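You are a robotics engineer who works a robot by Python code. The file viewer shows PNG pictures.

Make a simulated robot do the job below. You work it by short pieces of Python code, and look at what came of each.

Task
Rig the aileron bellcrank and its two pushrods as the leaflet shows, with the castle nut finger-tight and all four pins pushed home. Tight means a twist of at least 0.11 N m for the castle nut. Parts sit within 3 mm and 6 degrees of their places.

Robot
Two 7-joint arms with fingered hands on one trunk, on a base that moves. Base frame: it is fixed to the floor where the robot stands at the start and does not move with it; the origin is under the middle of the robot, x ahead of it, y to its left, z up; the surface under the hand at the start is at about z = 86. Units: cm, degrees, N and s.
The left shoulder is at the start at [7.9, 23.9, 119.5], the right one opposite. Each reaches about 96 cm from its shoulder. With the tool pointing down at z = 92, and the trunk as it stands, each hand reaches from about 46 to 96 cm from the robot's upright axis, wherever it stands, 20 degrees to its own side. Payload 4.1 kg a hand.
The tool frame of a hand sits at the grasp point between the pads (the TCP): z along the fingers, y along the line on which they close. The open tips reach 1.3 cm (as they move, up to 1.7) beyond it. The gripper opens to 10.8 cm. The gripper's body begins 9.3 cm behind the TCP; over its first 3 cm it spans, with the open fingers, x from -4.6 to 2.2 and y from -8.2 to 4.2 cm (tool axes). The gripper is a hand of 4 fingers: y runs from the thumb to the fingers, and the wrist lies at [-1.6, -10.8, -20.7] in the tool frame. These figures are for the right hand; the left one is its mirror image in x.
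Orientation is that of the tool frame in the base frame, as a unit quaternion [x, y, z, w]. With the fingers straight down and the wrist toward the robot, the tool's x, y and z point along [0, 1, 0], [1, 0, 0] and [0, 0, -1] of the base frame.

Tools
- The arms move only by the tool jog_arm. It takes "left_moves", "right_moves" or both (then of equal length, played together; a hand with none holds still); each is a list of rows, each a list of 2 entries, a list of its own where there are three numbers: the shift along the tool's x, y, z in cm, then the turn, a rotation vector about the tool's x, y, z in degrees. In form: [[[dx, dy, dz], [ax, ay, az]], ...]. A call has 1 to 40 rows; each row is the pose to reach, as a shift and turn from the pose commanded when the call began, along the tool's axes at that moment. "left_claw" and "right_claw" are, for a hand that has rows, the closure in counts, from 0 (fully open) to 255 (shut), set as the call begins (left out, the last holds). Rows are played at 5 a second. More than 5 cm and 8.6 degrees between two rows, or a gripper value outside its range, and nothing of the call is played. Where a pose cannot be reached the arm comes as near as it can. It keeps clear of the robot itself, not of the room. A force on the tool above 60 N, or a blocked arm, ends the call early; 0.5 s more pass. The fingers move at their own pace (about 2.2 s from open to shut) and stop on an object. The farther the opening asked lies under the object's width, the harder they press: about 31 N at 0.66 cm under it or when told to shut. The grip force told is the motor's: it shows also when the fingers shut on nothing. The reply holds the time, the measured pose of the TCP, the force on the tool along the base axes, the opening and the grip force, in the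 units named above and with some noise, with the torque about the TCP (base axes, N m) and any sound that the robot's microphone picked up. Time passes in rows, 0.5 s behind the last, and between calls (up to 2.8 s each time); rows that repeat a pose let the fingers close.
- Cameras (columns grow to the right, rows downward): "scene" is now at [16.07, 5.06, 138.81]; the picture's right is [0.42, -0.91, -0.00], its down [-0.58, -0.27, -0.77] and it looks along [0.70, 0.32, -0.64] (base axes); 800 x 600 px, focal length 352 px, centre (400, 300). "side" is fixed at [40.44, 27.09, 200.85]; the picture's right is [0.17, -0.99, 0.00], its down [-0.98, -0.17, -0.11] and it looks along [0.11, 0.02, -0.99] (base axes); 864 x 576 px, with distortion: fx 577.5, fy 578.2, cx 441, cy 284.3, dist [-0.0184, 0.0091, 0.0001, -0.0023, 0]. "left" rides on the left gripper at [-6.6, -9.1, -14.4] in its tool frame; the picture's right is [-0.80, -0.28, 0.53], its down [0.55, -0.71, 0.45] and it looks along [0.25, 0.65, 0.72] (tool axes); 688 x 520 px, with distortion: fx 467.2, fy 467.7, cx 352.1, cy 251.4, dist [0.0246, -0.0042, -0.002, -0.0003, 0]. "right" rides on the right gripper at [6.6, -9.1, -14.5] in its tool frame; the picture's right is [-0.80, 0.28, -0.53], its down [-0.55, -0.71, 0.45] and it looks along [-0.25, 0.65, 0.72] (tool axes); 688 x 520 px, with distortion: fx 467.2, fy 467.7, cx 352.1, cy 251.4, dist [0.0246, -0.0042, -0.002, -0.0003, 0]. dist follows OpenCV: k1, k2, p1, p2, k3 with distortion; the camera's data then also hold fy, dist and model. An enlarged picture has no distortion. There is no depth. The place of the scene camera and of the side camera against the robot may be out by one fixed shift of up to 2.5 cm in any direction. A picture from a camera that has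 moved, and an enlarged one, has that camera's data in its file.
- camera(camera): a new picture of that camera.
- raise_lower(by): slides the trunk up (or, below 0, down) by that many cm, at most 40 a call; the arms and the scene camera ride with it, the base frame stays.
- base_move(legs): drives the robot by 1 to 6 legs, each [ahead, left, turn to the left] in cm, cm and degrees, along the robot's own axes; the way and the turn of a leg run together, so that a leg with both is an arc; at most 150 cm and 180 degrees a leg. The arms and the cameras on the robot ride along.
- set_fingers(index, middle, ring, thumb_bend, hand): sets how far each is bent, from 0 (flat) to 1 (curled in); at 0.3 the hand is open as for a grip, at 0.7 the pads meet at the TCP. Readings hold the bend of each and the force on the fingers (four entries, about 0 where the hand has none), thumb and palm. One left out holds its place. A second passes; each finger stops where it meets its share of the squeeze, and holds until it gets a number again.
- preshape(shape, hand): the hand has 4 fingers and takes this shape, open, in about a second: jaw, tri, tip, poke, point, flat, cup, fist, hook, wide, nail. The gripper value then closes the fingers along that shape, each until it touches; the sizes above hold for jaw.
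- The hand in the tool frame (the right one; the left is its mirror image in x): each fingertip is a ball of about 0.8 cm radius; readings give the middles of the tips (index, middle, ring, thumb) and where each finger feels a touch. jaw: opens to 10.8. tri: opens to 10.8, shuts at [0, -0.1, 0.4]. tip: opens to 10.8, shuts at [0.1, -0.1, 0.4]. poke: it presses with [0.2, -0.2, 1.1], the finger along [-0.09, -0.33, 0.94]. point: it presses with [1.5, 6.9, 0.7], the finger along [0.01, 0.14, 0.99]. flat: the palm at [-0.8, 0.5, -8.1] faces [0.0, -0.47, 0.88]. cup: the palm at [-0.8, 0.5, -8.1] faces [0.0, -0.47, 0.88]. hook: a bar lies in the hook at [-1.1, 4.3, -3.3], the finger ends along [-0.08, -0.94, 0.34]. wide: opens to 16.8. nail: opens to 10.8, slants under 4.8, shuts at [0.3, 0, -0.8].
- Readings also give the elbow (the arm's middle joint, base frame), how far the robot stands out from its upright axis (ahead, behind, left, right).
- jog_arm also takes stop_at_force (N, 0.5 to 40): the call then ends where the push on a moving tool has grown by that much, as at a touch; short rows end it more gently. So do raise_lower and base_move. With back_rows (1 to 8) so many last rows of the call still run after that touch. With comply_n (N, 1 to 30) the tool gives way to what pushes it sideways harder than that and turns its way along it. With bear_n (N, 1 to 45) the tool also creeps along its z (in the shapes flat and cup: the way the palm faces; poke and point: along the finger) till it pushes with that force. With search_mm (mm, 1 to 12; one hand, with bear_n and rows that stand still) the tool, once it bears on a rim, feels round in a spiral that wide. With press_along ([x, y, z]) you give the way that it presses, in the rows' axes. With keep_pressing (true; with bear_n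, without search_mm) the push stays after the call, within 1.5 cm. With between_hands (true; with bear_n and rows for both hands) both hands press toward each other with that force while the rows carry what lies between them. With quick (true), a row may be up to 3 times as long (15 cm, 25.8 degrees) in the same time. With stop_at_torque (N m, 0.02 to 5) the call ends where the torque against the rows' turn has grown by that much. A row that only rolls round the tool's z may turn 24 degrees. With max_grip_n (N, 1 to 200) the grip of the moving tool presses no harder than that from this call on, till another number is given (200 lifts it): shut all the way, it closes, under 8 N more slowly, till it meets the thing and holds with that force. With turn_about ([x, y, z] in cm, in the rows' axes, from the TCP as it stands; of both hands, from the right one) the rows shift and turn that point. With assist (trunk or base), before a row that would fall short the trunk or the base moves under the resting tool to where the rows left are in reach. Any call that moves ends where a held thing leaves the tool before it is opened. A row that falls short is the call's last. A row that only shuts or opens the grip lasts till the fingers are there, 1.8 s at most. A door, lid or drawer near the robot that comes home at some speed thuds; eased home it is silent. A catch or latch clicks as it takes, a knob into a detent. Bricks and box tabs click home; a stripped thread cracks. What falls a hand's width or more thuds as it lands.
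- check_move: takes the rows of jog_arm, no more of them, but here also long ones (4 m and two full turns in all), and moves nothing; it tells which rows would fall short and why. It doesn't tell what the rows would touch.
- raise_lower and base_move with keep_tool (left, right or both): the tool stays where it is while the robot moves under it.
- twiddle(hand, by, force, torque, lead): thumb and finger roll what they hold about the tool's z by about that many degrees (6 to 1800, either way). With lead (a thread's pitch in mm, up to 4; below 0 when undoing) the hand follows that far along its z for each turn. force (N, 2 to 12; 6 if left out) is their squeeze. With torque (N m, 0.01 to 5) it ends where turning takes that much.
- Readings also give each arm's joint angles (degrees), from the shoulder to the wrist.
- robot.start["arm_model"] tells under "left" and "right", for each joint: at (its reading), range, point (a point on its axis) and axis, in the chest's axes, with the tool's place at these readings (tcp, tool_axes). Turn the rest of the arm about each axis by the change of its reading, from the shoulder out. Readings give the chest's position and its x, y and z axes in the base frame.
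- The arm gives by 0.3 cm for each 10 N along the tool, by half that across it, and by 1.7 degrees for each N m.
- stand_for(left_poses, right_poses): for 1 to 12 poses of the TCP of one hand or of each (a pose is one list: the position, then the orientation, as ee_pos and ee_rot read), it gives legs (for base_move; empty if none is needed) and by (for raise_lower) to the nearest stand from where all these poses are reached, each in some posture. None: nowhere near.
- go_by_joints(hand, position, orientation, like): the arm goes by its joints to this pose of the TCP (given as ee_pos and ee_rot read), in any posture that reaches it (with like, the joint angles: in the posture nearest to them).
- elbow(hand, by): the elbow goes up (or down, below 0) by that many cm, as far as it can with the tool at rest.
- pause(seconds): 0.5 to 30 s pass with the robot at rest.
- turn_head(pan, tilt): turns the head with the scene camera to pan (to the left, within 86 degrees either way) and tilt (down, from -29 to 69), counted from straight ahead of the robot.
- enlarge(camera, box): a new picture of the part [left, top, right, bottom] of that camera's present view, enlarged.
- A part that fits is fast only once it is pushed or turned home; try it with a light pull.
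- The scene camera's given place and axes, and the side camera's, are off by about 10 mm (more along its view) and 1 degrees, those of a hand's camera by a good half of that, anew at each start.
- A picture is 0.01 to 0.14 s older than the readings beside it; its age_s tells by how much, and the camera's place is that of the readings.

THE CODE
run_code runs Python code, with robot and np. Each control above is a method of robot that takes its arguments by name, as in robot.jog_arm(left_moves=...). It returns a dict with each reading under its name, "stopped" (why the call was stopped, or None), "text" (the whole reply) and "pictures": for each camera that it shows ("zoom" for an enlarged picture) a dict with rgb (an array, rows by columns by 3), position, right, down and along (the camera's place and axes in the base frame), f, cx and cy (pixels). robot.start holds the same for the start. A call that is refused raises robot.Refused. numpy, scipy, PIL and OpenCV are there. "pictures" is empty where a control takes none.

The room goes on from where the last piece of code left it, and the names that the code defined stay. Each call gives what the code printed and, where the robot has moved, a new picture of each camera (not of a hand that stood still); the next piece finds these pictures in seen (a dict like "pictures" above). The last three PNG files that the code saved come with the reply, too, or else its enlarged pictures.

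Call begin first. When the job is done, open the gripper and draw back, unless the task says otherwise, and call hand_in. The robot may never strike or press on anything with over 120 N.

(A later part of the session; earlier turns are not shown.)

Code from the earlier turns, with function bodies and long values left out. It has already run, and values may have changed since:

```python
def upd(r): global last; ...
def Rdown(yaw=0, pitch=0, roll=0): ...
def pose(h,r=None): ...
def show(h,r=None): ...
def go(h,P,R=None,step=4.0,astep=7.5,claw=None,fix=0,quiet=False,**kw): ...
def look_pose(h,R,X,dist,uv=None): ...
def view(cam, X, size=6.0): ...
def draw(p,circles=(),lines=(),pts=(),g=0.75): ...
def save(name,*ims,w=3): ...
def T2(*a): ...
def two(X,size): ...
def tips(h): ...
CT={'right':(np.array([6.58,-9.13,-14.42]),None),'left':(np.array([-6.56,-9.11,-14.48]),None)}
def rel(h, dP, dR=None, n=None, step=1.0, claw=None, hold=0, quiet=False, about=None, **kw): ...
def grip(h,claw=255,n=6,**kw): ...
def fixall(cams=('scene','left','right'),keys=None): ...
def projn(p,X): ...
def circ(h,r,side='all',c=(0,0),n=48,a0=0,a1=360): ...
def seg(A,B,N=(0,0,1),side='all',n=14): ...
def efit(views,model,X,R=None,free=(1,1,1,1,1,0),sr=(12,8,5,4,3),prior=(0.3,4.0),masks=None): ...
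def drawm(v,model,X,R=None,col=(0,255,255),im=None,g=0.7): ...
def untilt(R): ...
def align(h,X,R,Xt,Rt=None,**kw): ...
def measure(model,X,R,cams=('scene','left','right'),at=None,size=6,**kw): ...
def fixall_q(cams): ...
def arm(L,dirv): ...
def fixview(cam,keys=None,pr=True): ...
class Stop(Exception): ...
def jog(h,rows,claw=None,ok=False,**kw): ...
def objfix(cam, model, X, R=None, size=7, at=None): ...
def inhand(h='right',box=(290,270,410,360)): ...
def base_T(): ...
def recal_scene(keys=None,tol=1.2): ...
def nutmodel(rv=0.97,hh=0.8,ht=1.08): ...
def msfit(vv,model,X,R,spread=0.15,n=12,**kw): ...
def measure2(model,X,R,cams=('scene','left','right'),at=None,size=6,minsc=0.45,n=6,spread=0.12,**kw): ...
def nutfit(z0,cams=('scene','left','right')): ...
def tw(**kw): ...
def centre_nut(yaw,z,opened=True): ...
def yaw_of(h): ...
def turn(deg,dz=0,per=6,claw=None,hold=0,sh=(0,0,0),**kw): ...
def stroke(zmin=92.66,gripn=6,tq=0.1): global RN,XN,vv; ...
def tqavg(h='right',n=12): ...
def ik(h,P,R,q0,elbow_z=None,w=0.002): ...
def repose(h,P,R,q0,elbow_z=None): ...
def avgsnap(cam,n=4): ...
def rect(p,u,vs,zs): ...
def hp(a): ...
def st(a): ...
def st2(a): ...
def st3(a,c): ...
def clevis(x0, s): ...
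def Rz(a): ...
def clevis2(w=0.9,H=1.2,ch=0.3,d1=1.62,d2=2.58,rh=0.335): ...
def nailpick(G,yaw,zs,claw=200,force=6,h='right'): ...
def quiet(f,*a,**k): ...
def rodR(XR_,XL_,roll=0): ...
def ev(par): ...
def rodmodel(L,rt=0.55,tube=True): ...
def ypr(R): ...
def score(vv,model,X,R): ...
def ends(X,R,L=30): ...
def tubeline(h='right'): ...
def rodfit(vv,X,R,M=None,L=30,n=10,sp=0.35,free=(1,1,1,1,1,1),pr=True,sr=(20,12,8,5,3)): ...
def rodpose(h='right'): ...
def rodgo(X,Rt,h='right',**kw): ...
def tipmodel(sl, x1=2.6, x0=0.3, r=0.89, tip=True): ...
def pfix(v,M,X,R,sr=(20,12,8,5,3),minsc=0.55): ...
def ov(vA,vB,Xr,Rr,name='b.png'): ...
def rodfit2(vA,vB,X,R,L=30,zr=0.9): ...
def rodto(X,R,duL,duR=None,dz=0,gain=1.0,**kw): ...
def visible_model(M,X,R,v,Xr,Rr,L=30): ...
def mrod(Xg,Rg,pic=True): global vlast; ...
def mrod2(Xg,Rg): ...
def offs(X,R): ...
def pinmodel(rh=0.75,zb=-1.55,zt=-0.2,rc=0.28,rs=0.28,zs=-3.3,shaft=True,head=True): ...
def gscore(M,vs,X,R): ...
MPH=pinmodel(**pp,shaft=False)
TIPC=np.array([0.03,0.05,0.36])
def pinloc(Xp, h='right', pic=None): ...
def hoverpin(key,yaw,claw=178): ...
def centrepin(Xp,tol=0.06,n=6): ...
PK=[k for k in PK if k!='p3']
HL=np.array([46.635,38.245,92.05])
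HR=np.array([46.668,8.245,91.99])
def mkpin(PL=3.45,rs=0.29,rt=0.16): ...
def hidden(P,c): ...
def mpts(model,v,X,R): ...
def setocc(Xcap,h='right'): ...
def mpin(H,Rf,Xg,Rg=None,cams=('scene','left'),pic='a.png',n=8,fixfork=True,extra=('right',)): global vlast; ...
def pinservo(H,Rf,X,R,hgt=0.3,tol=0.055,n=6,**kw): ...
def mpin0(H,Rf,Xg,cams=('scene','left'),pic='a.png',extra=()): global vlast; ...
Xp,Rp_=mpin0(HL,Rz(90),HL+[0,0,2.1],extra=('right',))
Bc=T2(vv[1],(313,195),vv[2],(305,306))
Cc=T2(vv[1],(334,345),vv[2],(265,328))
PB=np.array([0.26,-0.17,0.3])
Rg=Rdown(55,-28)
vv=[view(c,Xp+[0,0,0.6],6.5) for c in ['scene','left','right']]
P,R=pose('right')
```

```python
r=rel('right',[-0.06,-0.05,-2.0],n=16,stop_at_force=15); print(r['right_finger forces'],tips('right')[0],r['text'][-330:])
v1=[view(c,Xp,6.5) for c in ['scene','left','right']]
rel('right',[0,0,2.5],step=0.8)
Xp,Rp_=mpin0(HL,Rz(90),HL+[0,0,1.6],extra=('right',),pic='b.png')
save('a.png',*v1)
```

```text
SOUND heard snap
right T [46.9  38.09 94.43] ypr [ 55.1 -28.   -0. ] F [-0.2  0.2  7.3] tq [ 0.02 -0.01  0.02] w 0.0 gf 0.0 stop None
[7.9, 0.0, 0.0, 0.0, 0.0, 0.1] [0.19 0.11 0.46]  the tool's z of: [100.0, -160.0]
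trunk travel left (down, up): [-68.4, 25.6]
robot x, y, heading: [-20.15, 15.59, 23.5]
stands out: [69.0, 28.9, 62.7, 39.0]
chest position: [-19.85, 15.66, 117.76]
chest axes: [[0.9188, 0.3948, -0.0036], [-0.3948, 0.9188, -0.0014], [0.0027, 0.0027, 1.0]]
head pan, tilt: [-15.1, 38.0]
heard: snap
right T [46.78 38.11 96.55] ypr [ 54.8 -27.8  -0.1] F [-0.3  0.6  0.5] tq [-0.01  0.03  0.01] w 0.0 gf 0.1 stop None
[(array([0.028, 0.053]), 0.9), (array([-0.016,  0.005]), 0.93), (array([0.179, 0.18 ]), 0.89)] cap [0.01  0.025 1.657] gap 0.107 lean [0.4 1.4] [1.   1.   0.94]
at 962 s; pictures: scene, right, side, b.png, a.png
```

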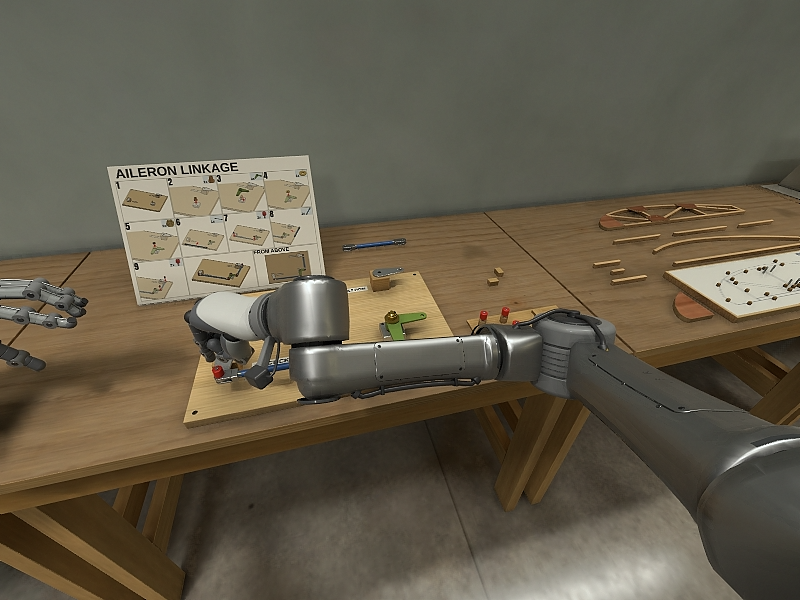

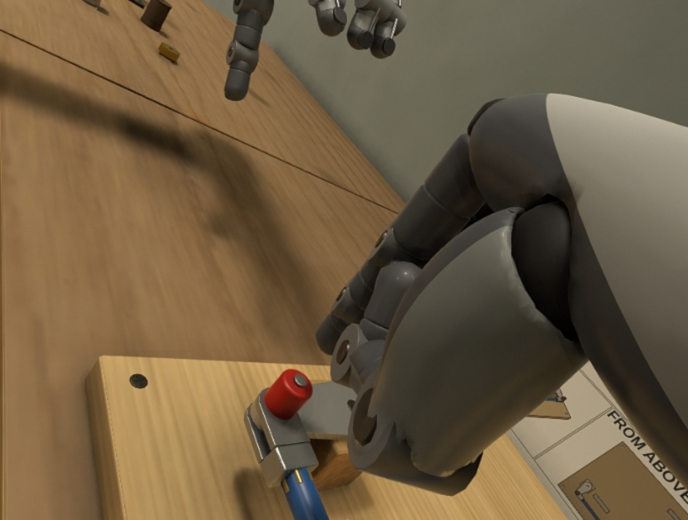

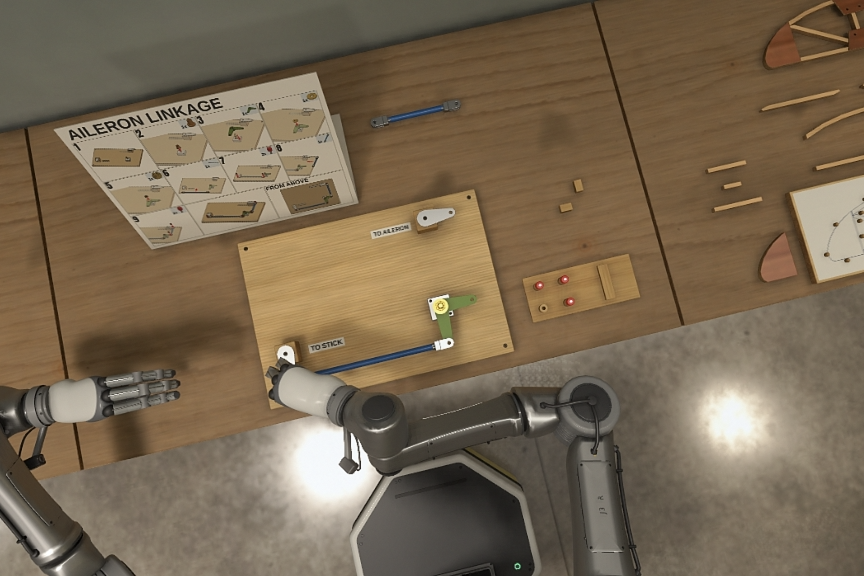

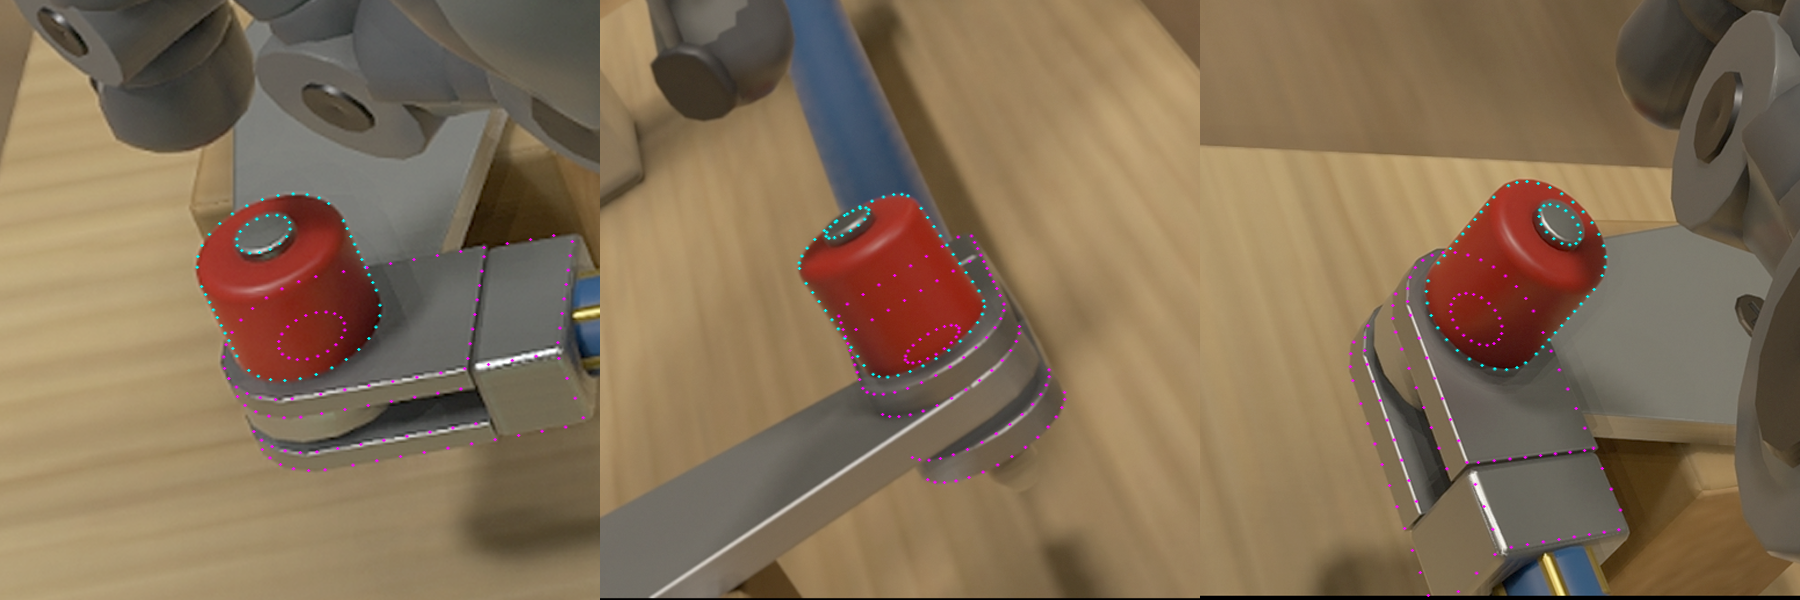

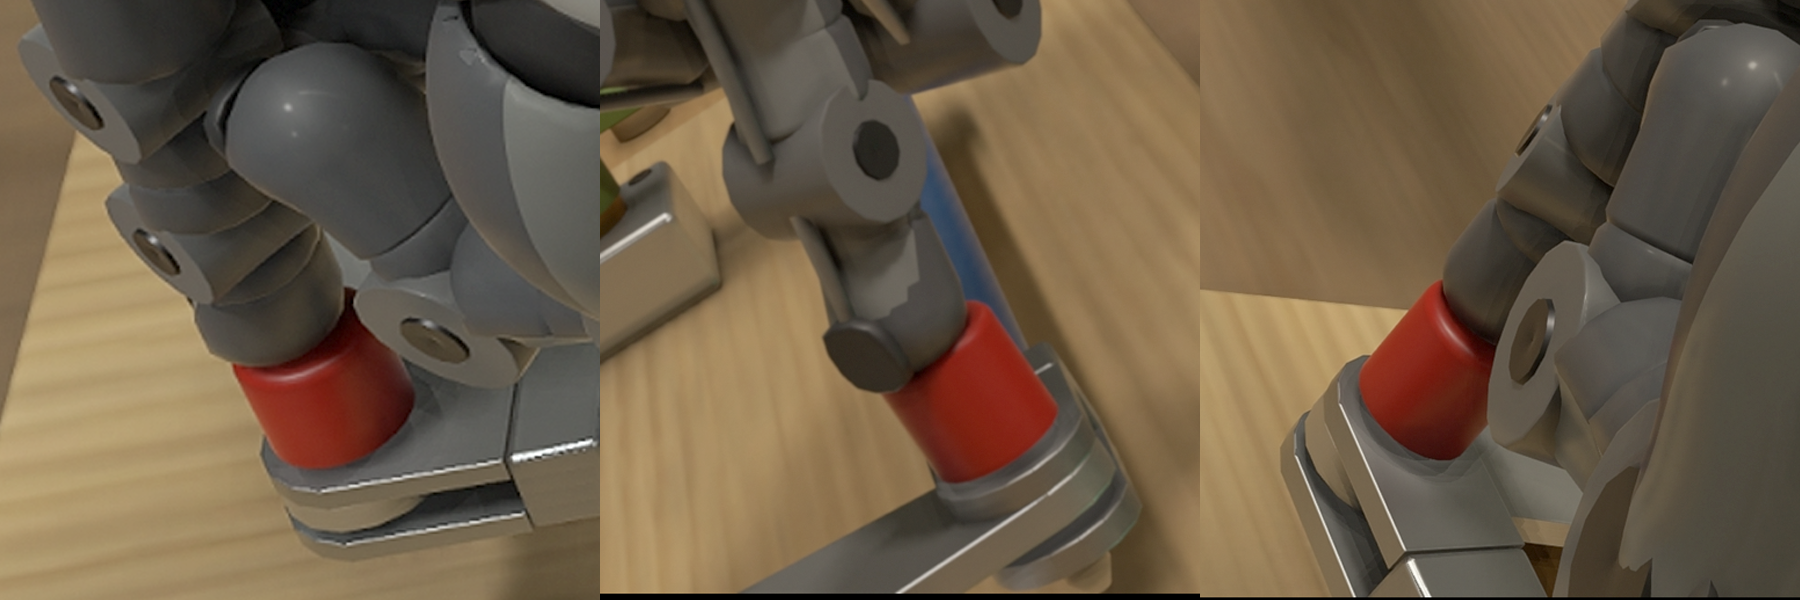

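```python
r=rel('right',[0.05,0.0,-1.6],step=0.5)
r=rel('right',[0,0,-1.8],n=14,stop_at_force=15); print(r['right_finger forces'],tips('right')[0])
rel('right',[0,0,2.5],step=0.8)
Xp,Rp_=mpin0(HL,Rz(90),HL+[0,0,1.6],extra=('right',),pic='b.png')
```

```text
right T [46.79 37.88 94.82] ypr [ 54.9 -27.8  -0.1] F [-0.5 -0.6 -0.4] tq [ 0.01 -0.03 -0.02] w 0.0 gf 0.0 stop None
right T [46.84 38.02 94.31] ypr [ 55.1 -28.4   0.2] F [1.7 0.9 3.6] tq [ 0.   -0.02 -0.03] w 0.0 gf 0.0 stop stopped in row 13 (right hand): the force on the tool changed by as much as was asked; the commanded pose now lies on the row's line, as far along as the tool got
[3.7, 0.1, 0.2, 0.1, 0.0, 0.0] [ 0.31 -0.02  0.28]
right T [46.87 38.11 96.37] ypr [ 55.1 -28.3   0. ] F [-0.1  0.7  0.5] tq [ 0.01 -0.01 -0.01] w 0.0 gf 0.1 stop None
[(array([0.011, 0.034]), 0.9), (array([-0.022, -0.02 ]), 0.96), (array([0.267, 0.033]), 0.92)] cap [0.018 0.025 1.543] gap -0.007 lean [0.5 1.4] [1.   1.   0.93]
at 967 s; pictures: scene, side, b.png
```

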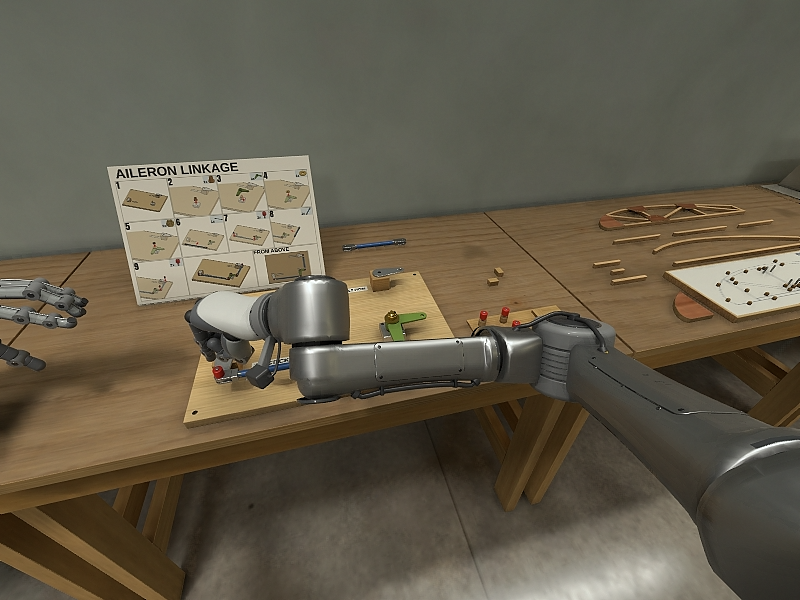

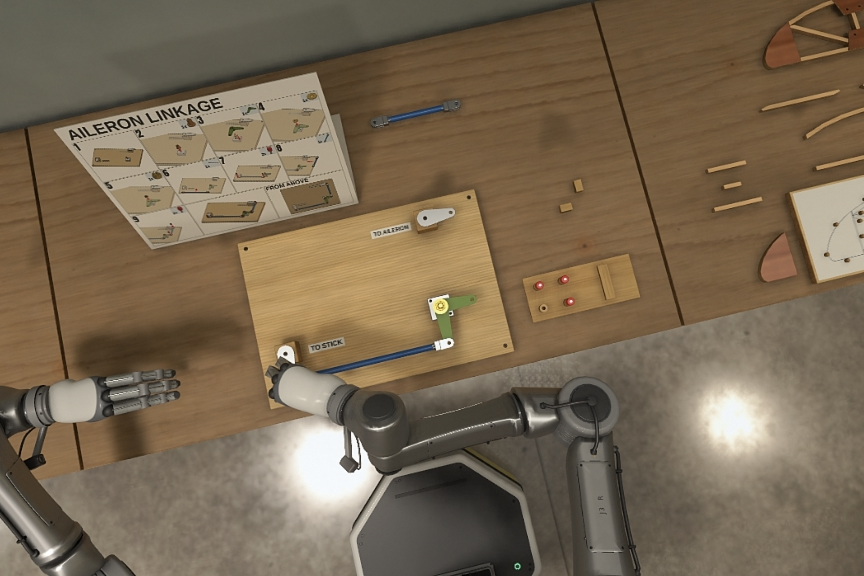

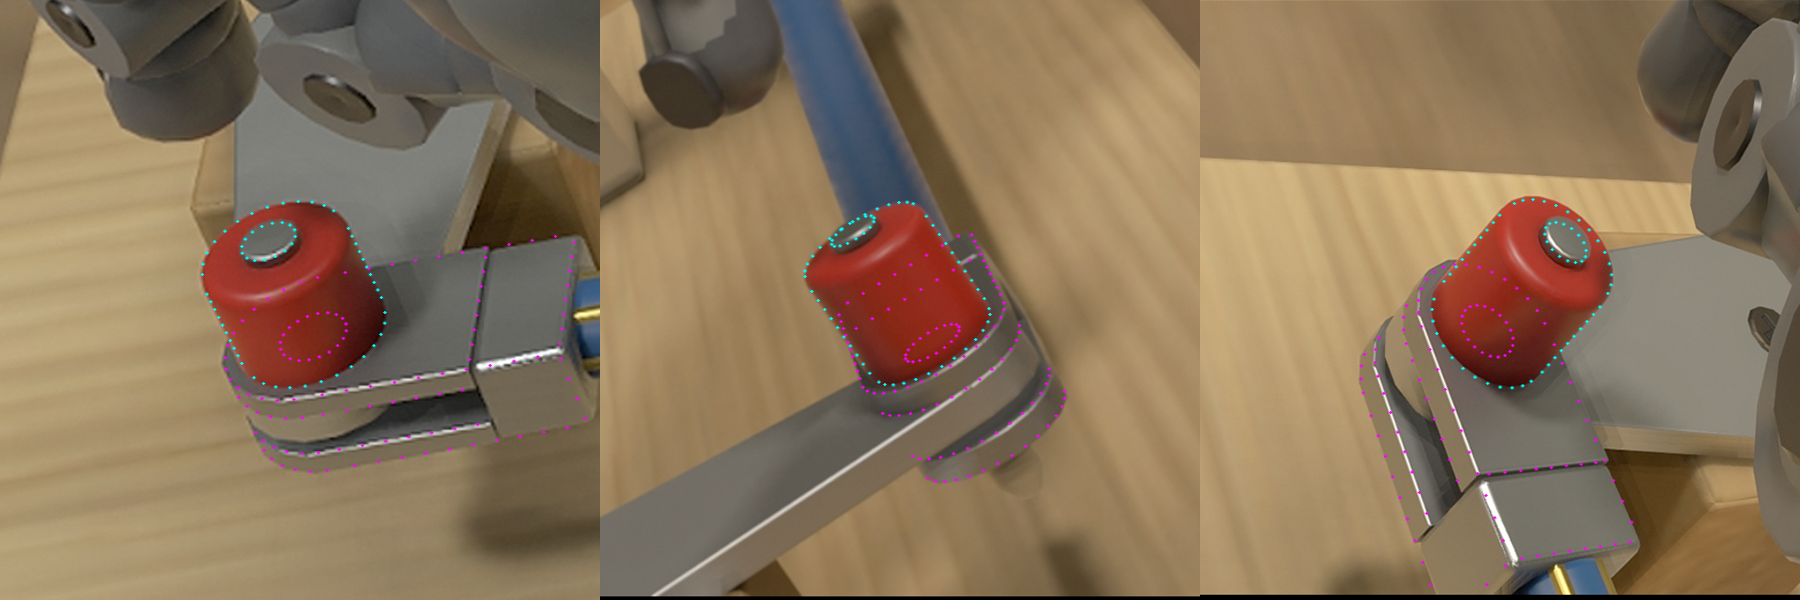

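```python
import inspect
rel('right',[0,0,5],step=2)
print(HR, 'Rf' in globals() and Rf)
v=view('side',HR,2.5); v2=view('side',np.array([51,-5,90]),26)
save('a.png',v,v2)
print(v['rgb'].shape)
```

```text
right T [ 46.86  38.11 101.66] ypr [ 55.  -28.2   0. ] F [-0.3 -0.5  0.8] tq [0.   0.   0.01] w 0.0 gf 0.1 stop None
[46.668  8.245 91.99 ] False
(600, 600, 3)
at 968 s; pictures: scene, right, side, a.png
```

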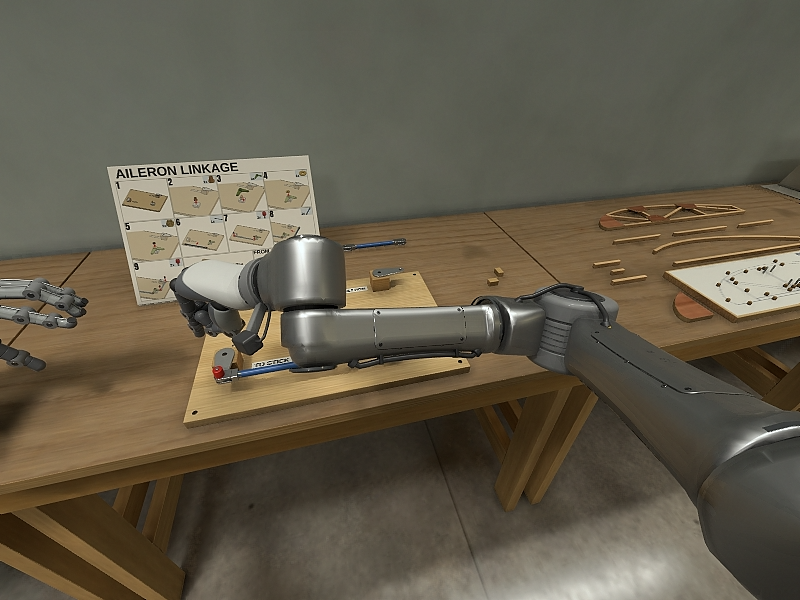

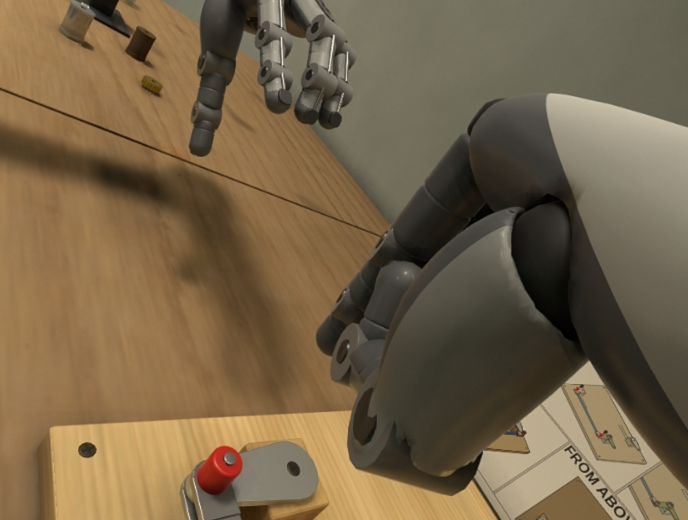

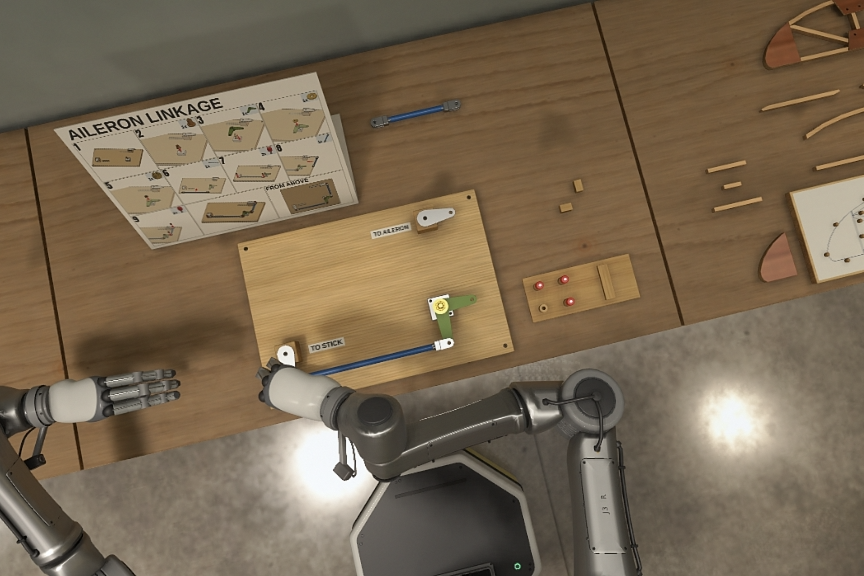

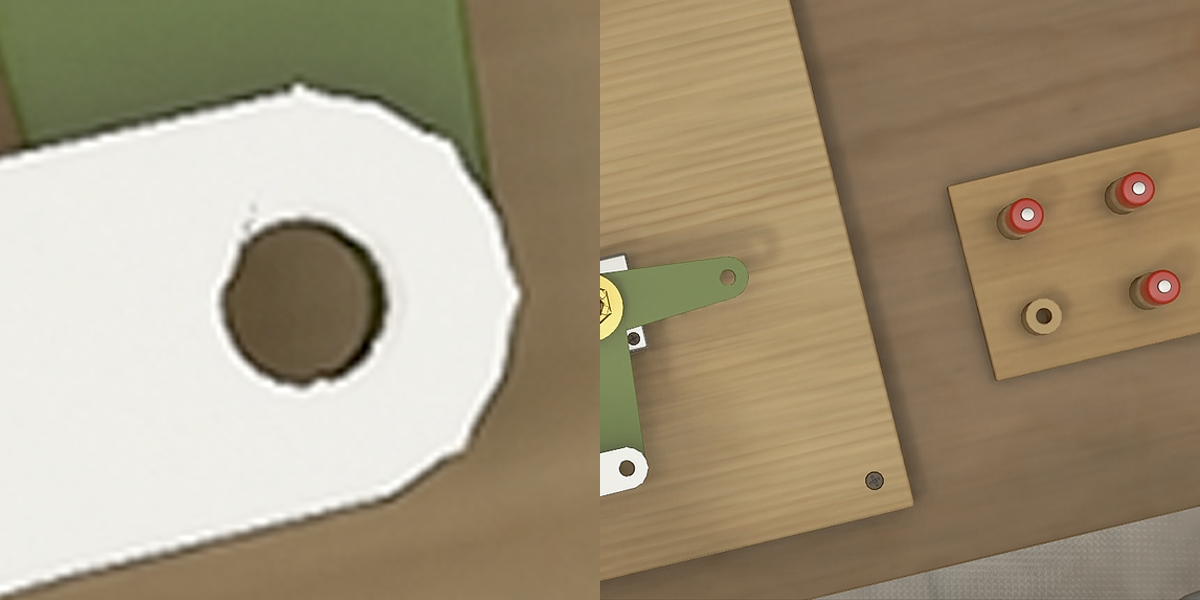

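```python
go('right',[47,25,104],Rdown(40,0),step=2.5,astep=6)
r=upd(robot.preshape(shape='tip',hand='right'))
grip('right',175,6)
P,R=pose('right'); print(((tips('right')-P)@R).round(2))
for d in (24,28,32):
    Pl=look_pose('left',Rdown(-92,-44),HR+[0,0,1.2],d,uv=(490,250)); print(d,Pl.round(1), (Pl+Rdown(-92,-44)@CT['left'][0]).round(1))
P,R=pose('left'); print(tips('left').round(1))
```

```text
right T [ 47.06  24.82 104.04] ypr [39.8  0.1 -0. ] F [0.6 0.5 0.5] tq [-0.04  0.04  0.05] w 0.0 gf 0.1 stop None
right T [ 47.07  24.86 104.04] ypr [39.9  0.1 -0.1] F [-0.2 -0.2  0.1] tq [-0.01  0.   -0.01] w 3.33 gf 0.0 stop None
   tips [[-0.06, 2.38, 0.51], [-0.22, -2.47, 0.35]] [0.1, 0.0, 0.0, 0.1, 0.1, 0.1]
[[ 13.24 -50.42 103.57]
 [ 11.59 -52.82 109.12]
 [ 12.52 -54.47 110.09]
 [  9.63 -53.65 103.75]]
24 [53.2 14.8 94.5] [47.2 31.6 98.5]
28 [53.3 18.7 95.3] [47.3 35.5 99.4]
32 [53.4 22.6 96.2] [ 47.4  39.4 100.3]
[[-0.8  5.7  0.6]
 [ 1.1  6.2  0.4]
 [ 2.8  6.2  0. ]
 [ 0.7 -6.1  0.2]]
at 974 s; pictures: scene, right, side
```

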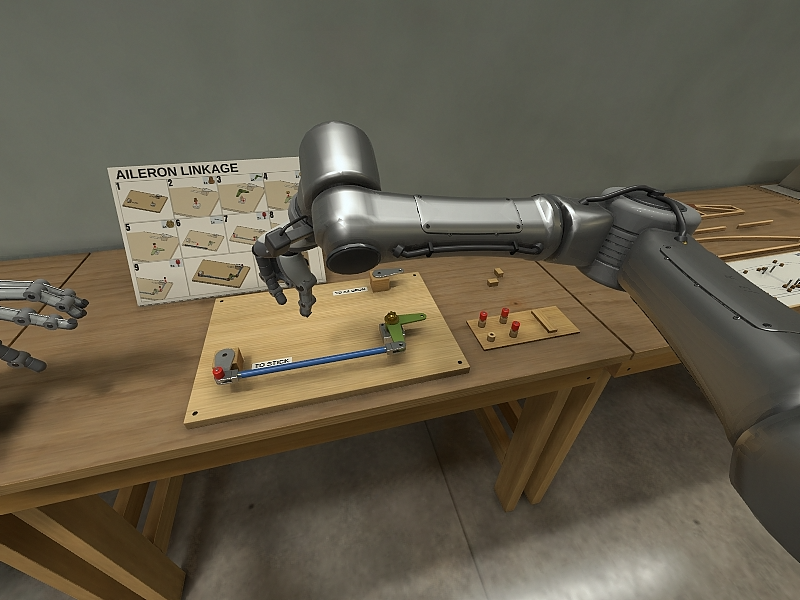

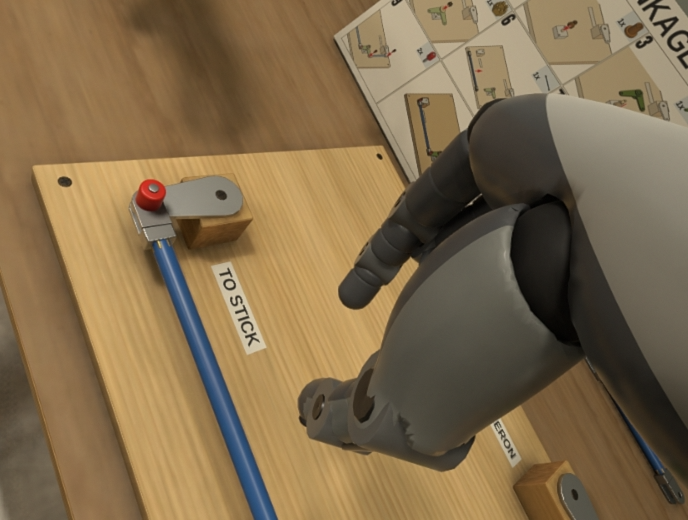

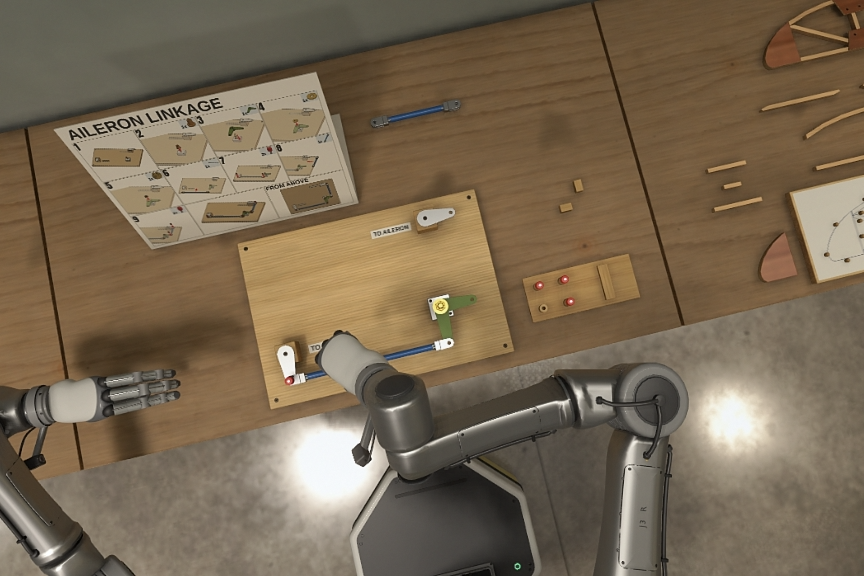

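```python
go('right',[48.5,-15,100],Rdown(30),step=3,astep=5)
Xp,G=hoverpin('p4',30)
X1,P,R,v=pinloc(Xp)
print('pin',X1.round(3),'P',P.round(2),'in tool',(R.T@(X1-[0,0,.72]-P)).round(2))
save('a.png',drawm(v,MPH,X1,np.eye(3)))
```

```text
right T [ 48.43 -15.03  99.61] ypr [30.   0.1  0.3] F [-0.1  0.5  0.2] tq [ 0.02 -0.01  0.02] w 3.34 gf 0.0 stop None
right T [ 48.83 -16.5   93.85] ypr [30.1  0.   0.1] F [ 0.2 -0.4 -0.4] tq [-0.01 -0.01  0.03] w 3.15 gf 0.1 stop None
right T [ 48.87 -15.96  92.  ] ypr [30.1  0.   0.1] F [ 0.3 -0.   0.4] tq [-0.02  0.01 -0.02] w 3.15 gf 0.1 stop None
pin [ 48.964 -16.419  90.137] P [ 48.98 -16.11  91.88] in tool [-0.26 -0.17  2.46]
at 980 s; pictures: scene, right, side, a.png
```

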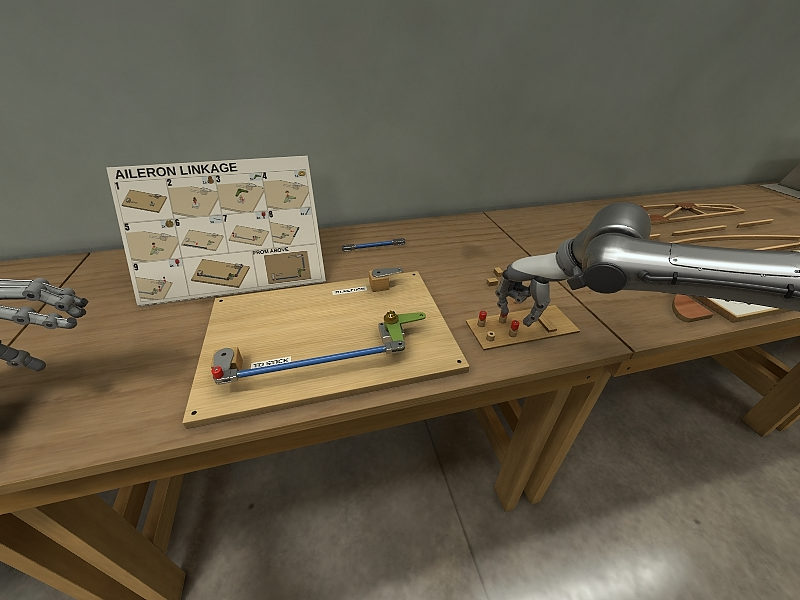

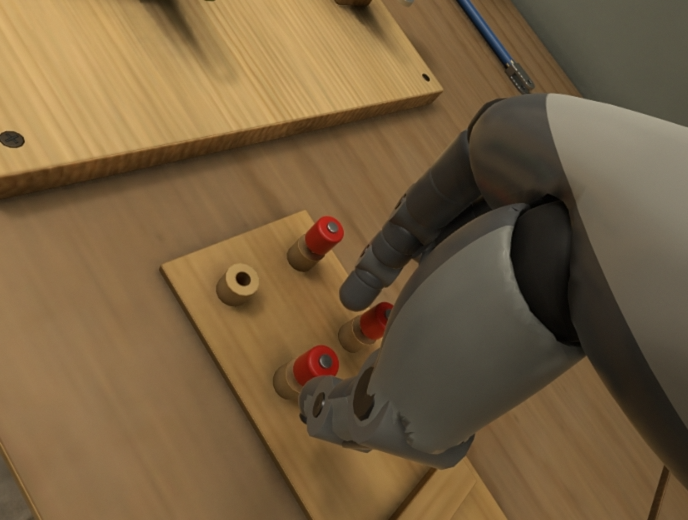

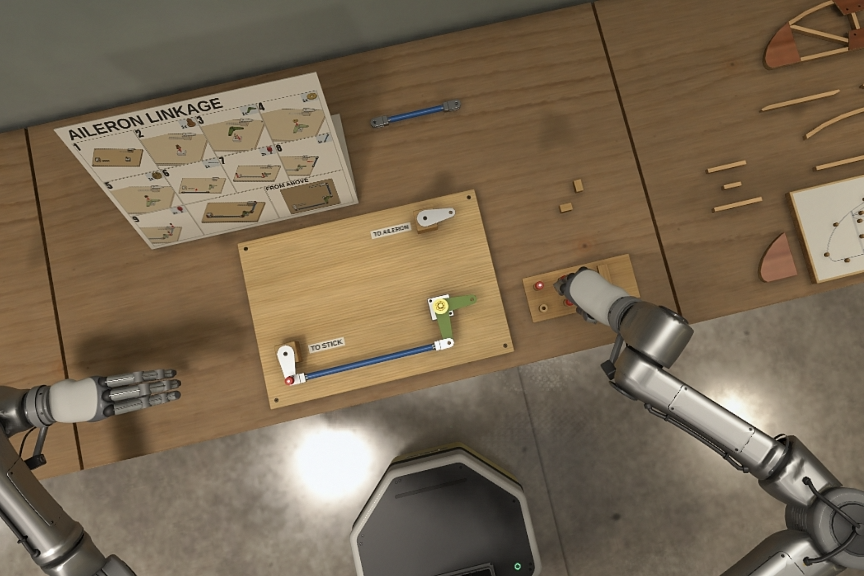

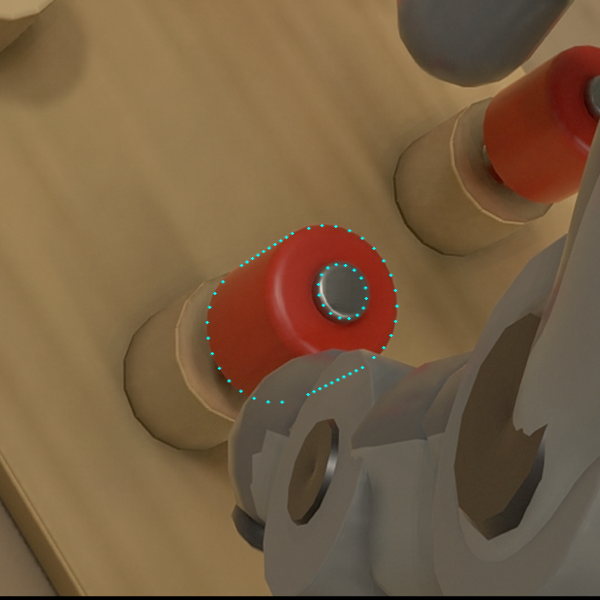

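```python
d=(X1-[0,0,.72])-(P+R@TIPC); d[2]=(X1[2]-.72)-(pose('right')[0]+R@TIPC)[2]; print(d.round(2))
rel('right',d*[0.8,0.8,1],step=0.6,stop_at_force=4)
v2=centrepin(Xp)
show('right')
save('a.png',v2,view('scene',Xp-[0,0,.7],7))
```

```text
[-0.04 -0.36 -2.22]
right T [ 48.96 -16.28  89.71] ypr [30.1  0.   0. ] F [-0.   0.4  0.6] tq [ 0.    0.   -0.03] w 3.15 gf 0.0 stop None
  e [ 0.047 -0.076 -0.081]
right T [ 48.96 -16.28  89.71] ypr [30.1  0.   0. ] F [-0.   0.4  0.6] tq [ 0.    0.   -0.03] w 3.15 gf 0.0 stop None
at 981 s; pictures: scene, right, side, a.png
```

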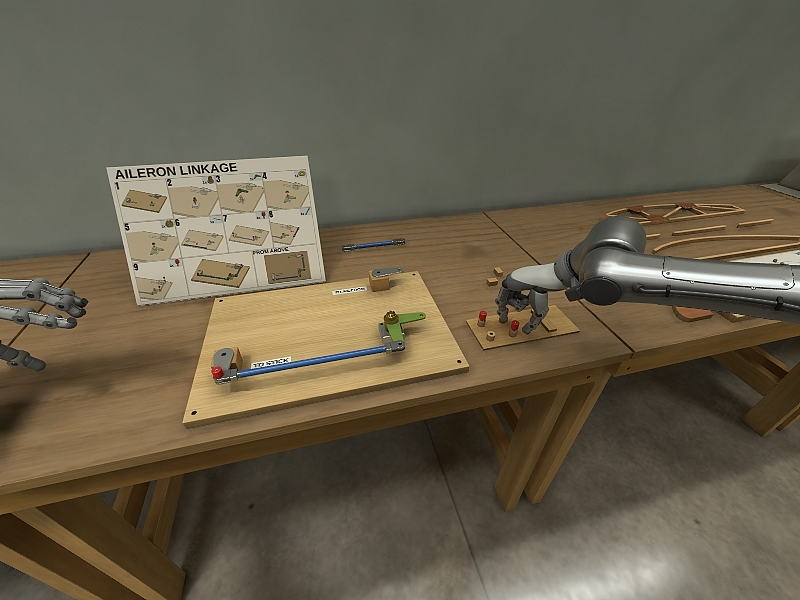

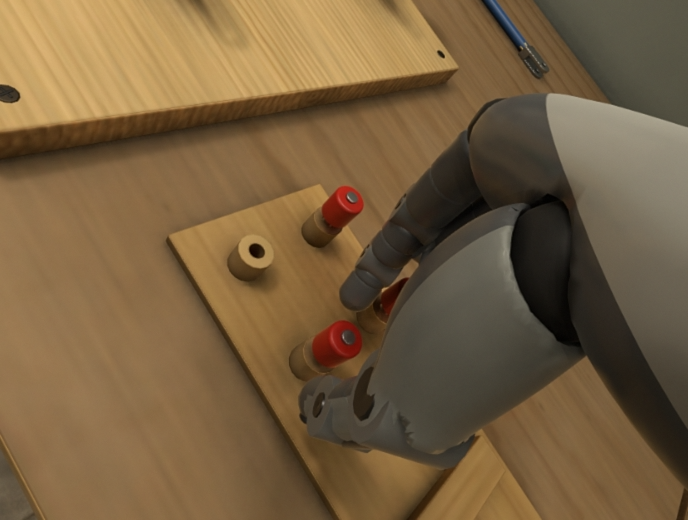

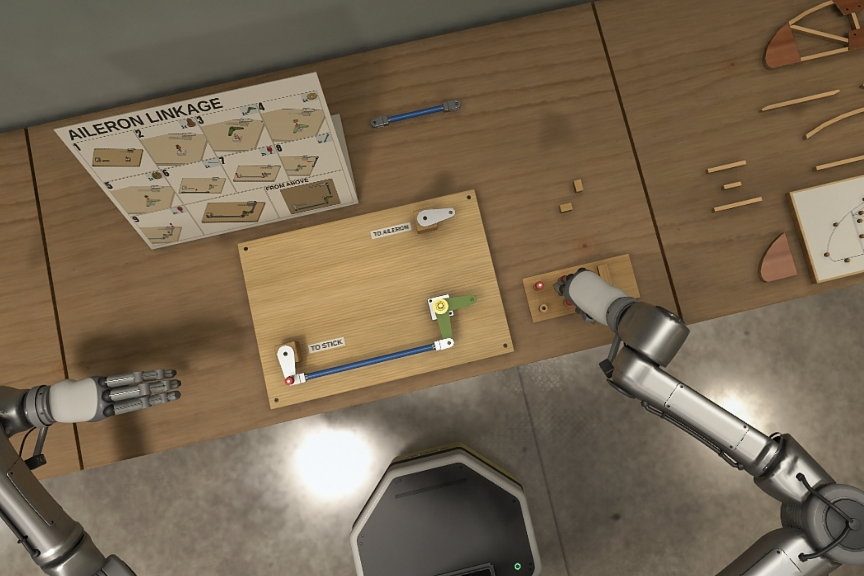

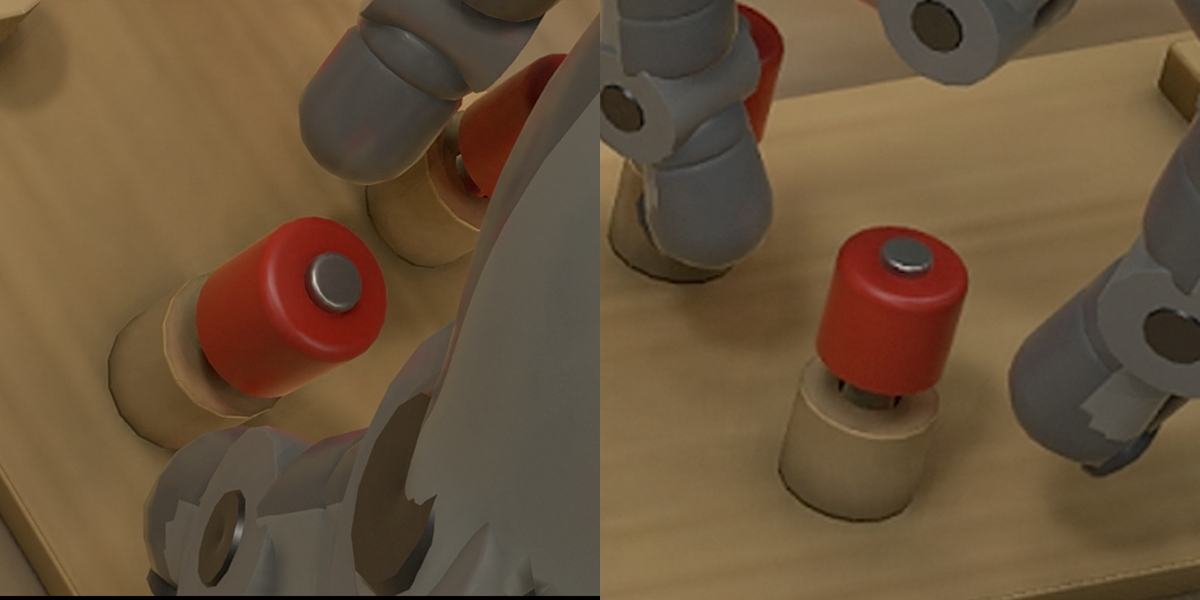

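```python
grip('right',255,8,max_grip_n=8)
va=view('scene',Xp-[0,0,.7],7)
rel('right',[0,0,2.6],step=0.4)
P,R=pose('right'); Xc=P+R@TIPC
save('a.png',va,view('scene',Xc-[0,0,.7],7),view('right',Xc-[0,0,.7],7))
PK.remove('p4')
```

```text
right T [ 48.96 -16.26  89.74] ypr [30.1 -0.1  0. ] F [ 0.3 -0.2  0.1] tq [-0.   -0.01  0.  ] w 1.12 gf 8.4 stop None
   tips [[0.09, 1.0, 0.37], [-0.03, -1.59, 0.26]] [7.4, 0.0, 0.1, 0.1, 7.1, 0.1]
right T [ 48.95 -16.27  92.48] ypr [30.1 -0.1  0. ] F [ 0.6 -0.1 -0.4] tq [ 0.    0.01 -0.01] w 1.12 gf 8.1 stop None
at 986 s; pictures: scene, right, side, a.png
```

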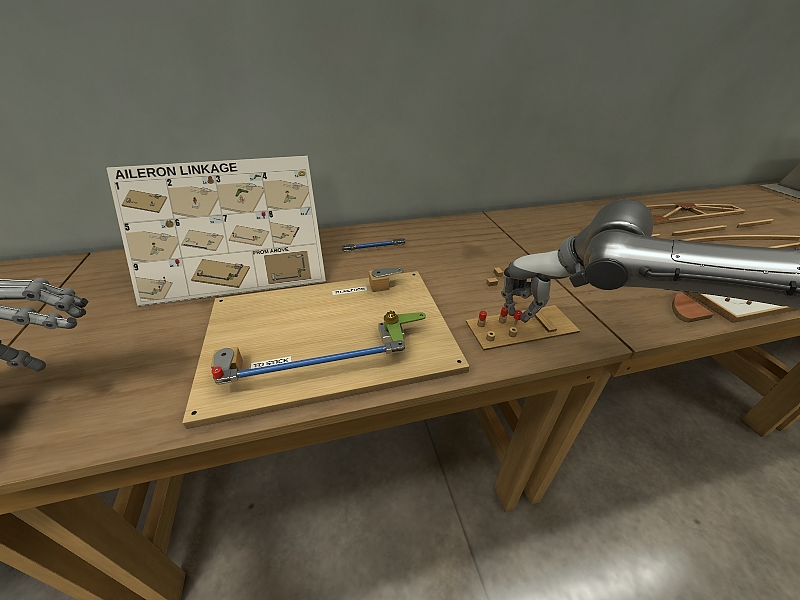

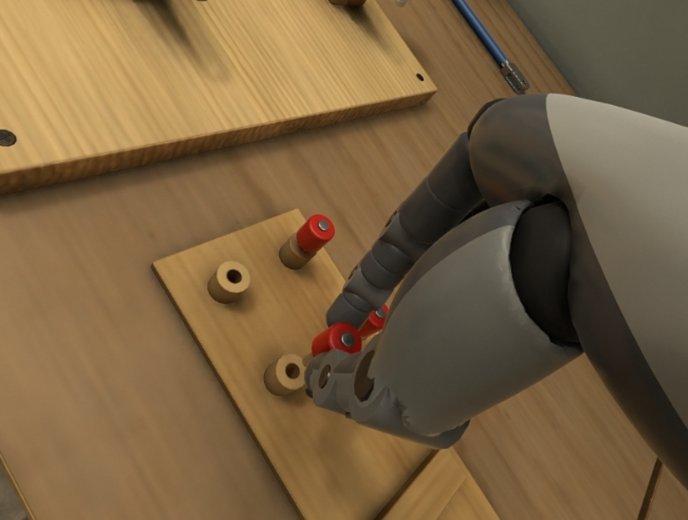

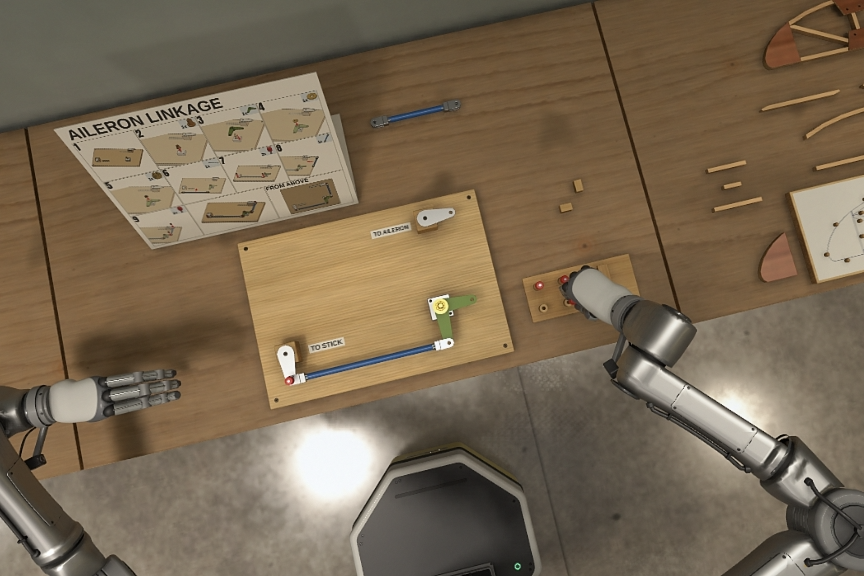

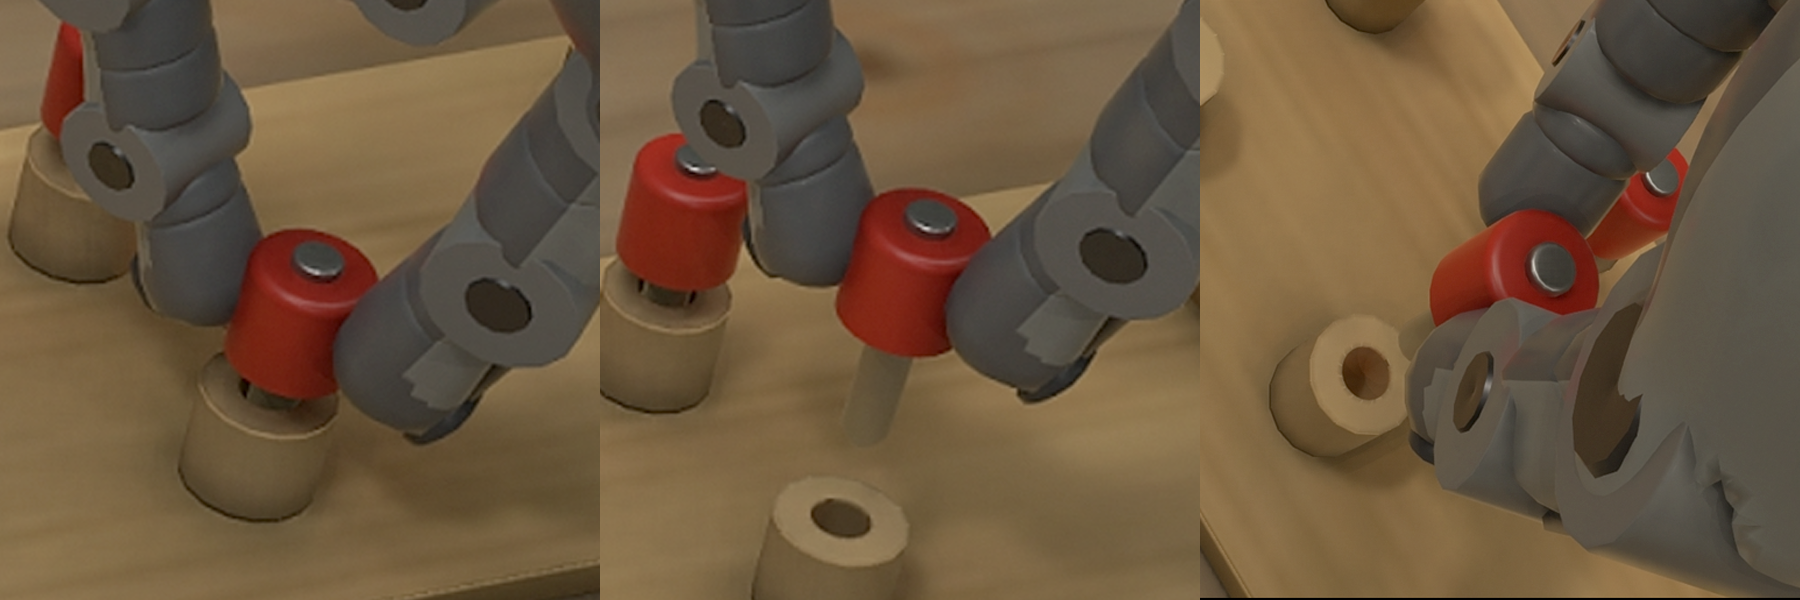

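```python
go('left',[51.5,40,103.5],Rdown(-92,-44),step=3)
go('left',[52.3,28.5,99.5],Rdown(-92,-44),step=2)
Rg=Rdown(30); RfR=Rz(-90)
P,R=pose('right'); OFFP=np.array([0.03,-0.27,0.34])
go('right',[P[0],P[1],98.3],Rg,step=1.0)
go('right',np.r_[HR[:2],98.0]-Rg@OFFP,Rg,step=1.3)
go('right',HR+[0,0,3.63]-Rg@OFFP,Rg,step=0.6,stop_at_force=3)
fixall(['scene','left'])
Xp,Rp_=mpin(HR,RfR,HR+[0,0,4.35])
```

```text
left T [ 51.59  40.11 103.38] ypr [-91.8 -44.   -0. ] F [0.5 0.1 0.2] tq [ 0.02 -0.01 -0.02] w 10.55 gf 0.1 stop None
left T [51.97 28.43 99.69] ypr [-91.8 -44.1  -0.1] F [ 0.7 -0.1  0. ] tq [-0.01 -0.01 -0.03] w 10.55 gf 0.0 stop None
right T [ 49.06 -16.25  98.37] ypr [29.7  0.3 -0.2] F [-0.9  0.1  0.1] tq [ 0.01 -0.04 -0.03] w 0.92 gf 7.9 stop None
right T [46.94  8.55 98.09] ypr [30.  -0.4 -0. ] F [ 0.1 -0.1  0.2] tq [ 0.01 -0.02  0.02] w 0.95 gf 8.0 stop None
right T [46.62  8.17 96.  ] ypr [30.  -0.1 -0.2] F [ 0.3 -0.7 -0.2] tq [ 0.01 -0.    0.  ] w 0.96 gf 7.8 stop None
fix scene ['cFR', 'cFL', 'spiv'] of 3 [-0.035 -0.047 -0.005] [-0.026 -0.008 -0.   ] chi 3.3
fix left ['cFR'] of 1 [-0.078 -0.018  0.067] [-0.048  0.02  -0.05 ] chi 2.2
[(array([-0.011, -0.002]), 0.89), (array([-0.004, -0.027]), 0.99), (array([ 0.106, -0.027]), 0.97)]
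cap [-0.06  -0.07   4.374] tip [-0.085 -0.115  0.925] lean [0.4 0.8] [0.97 0.96 0.95]
at 997 s; pictures: scene, right, left, side, a.png
```

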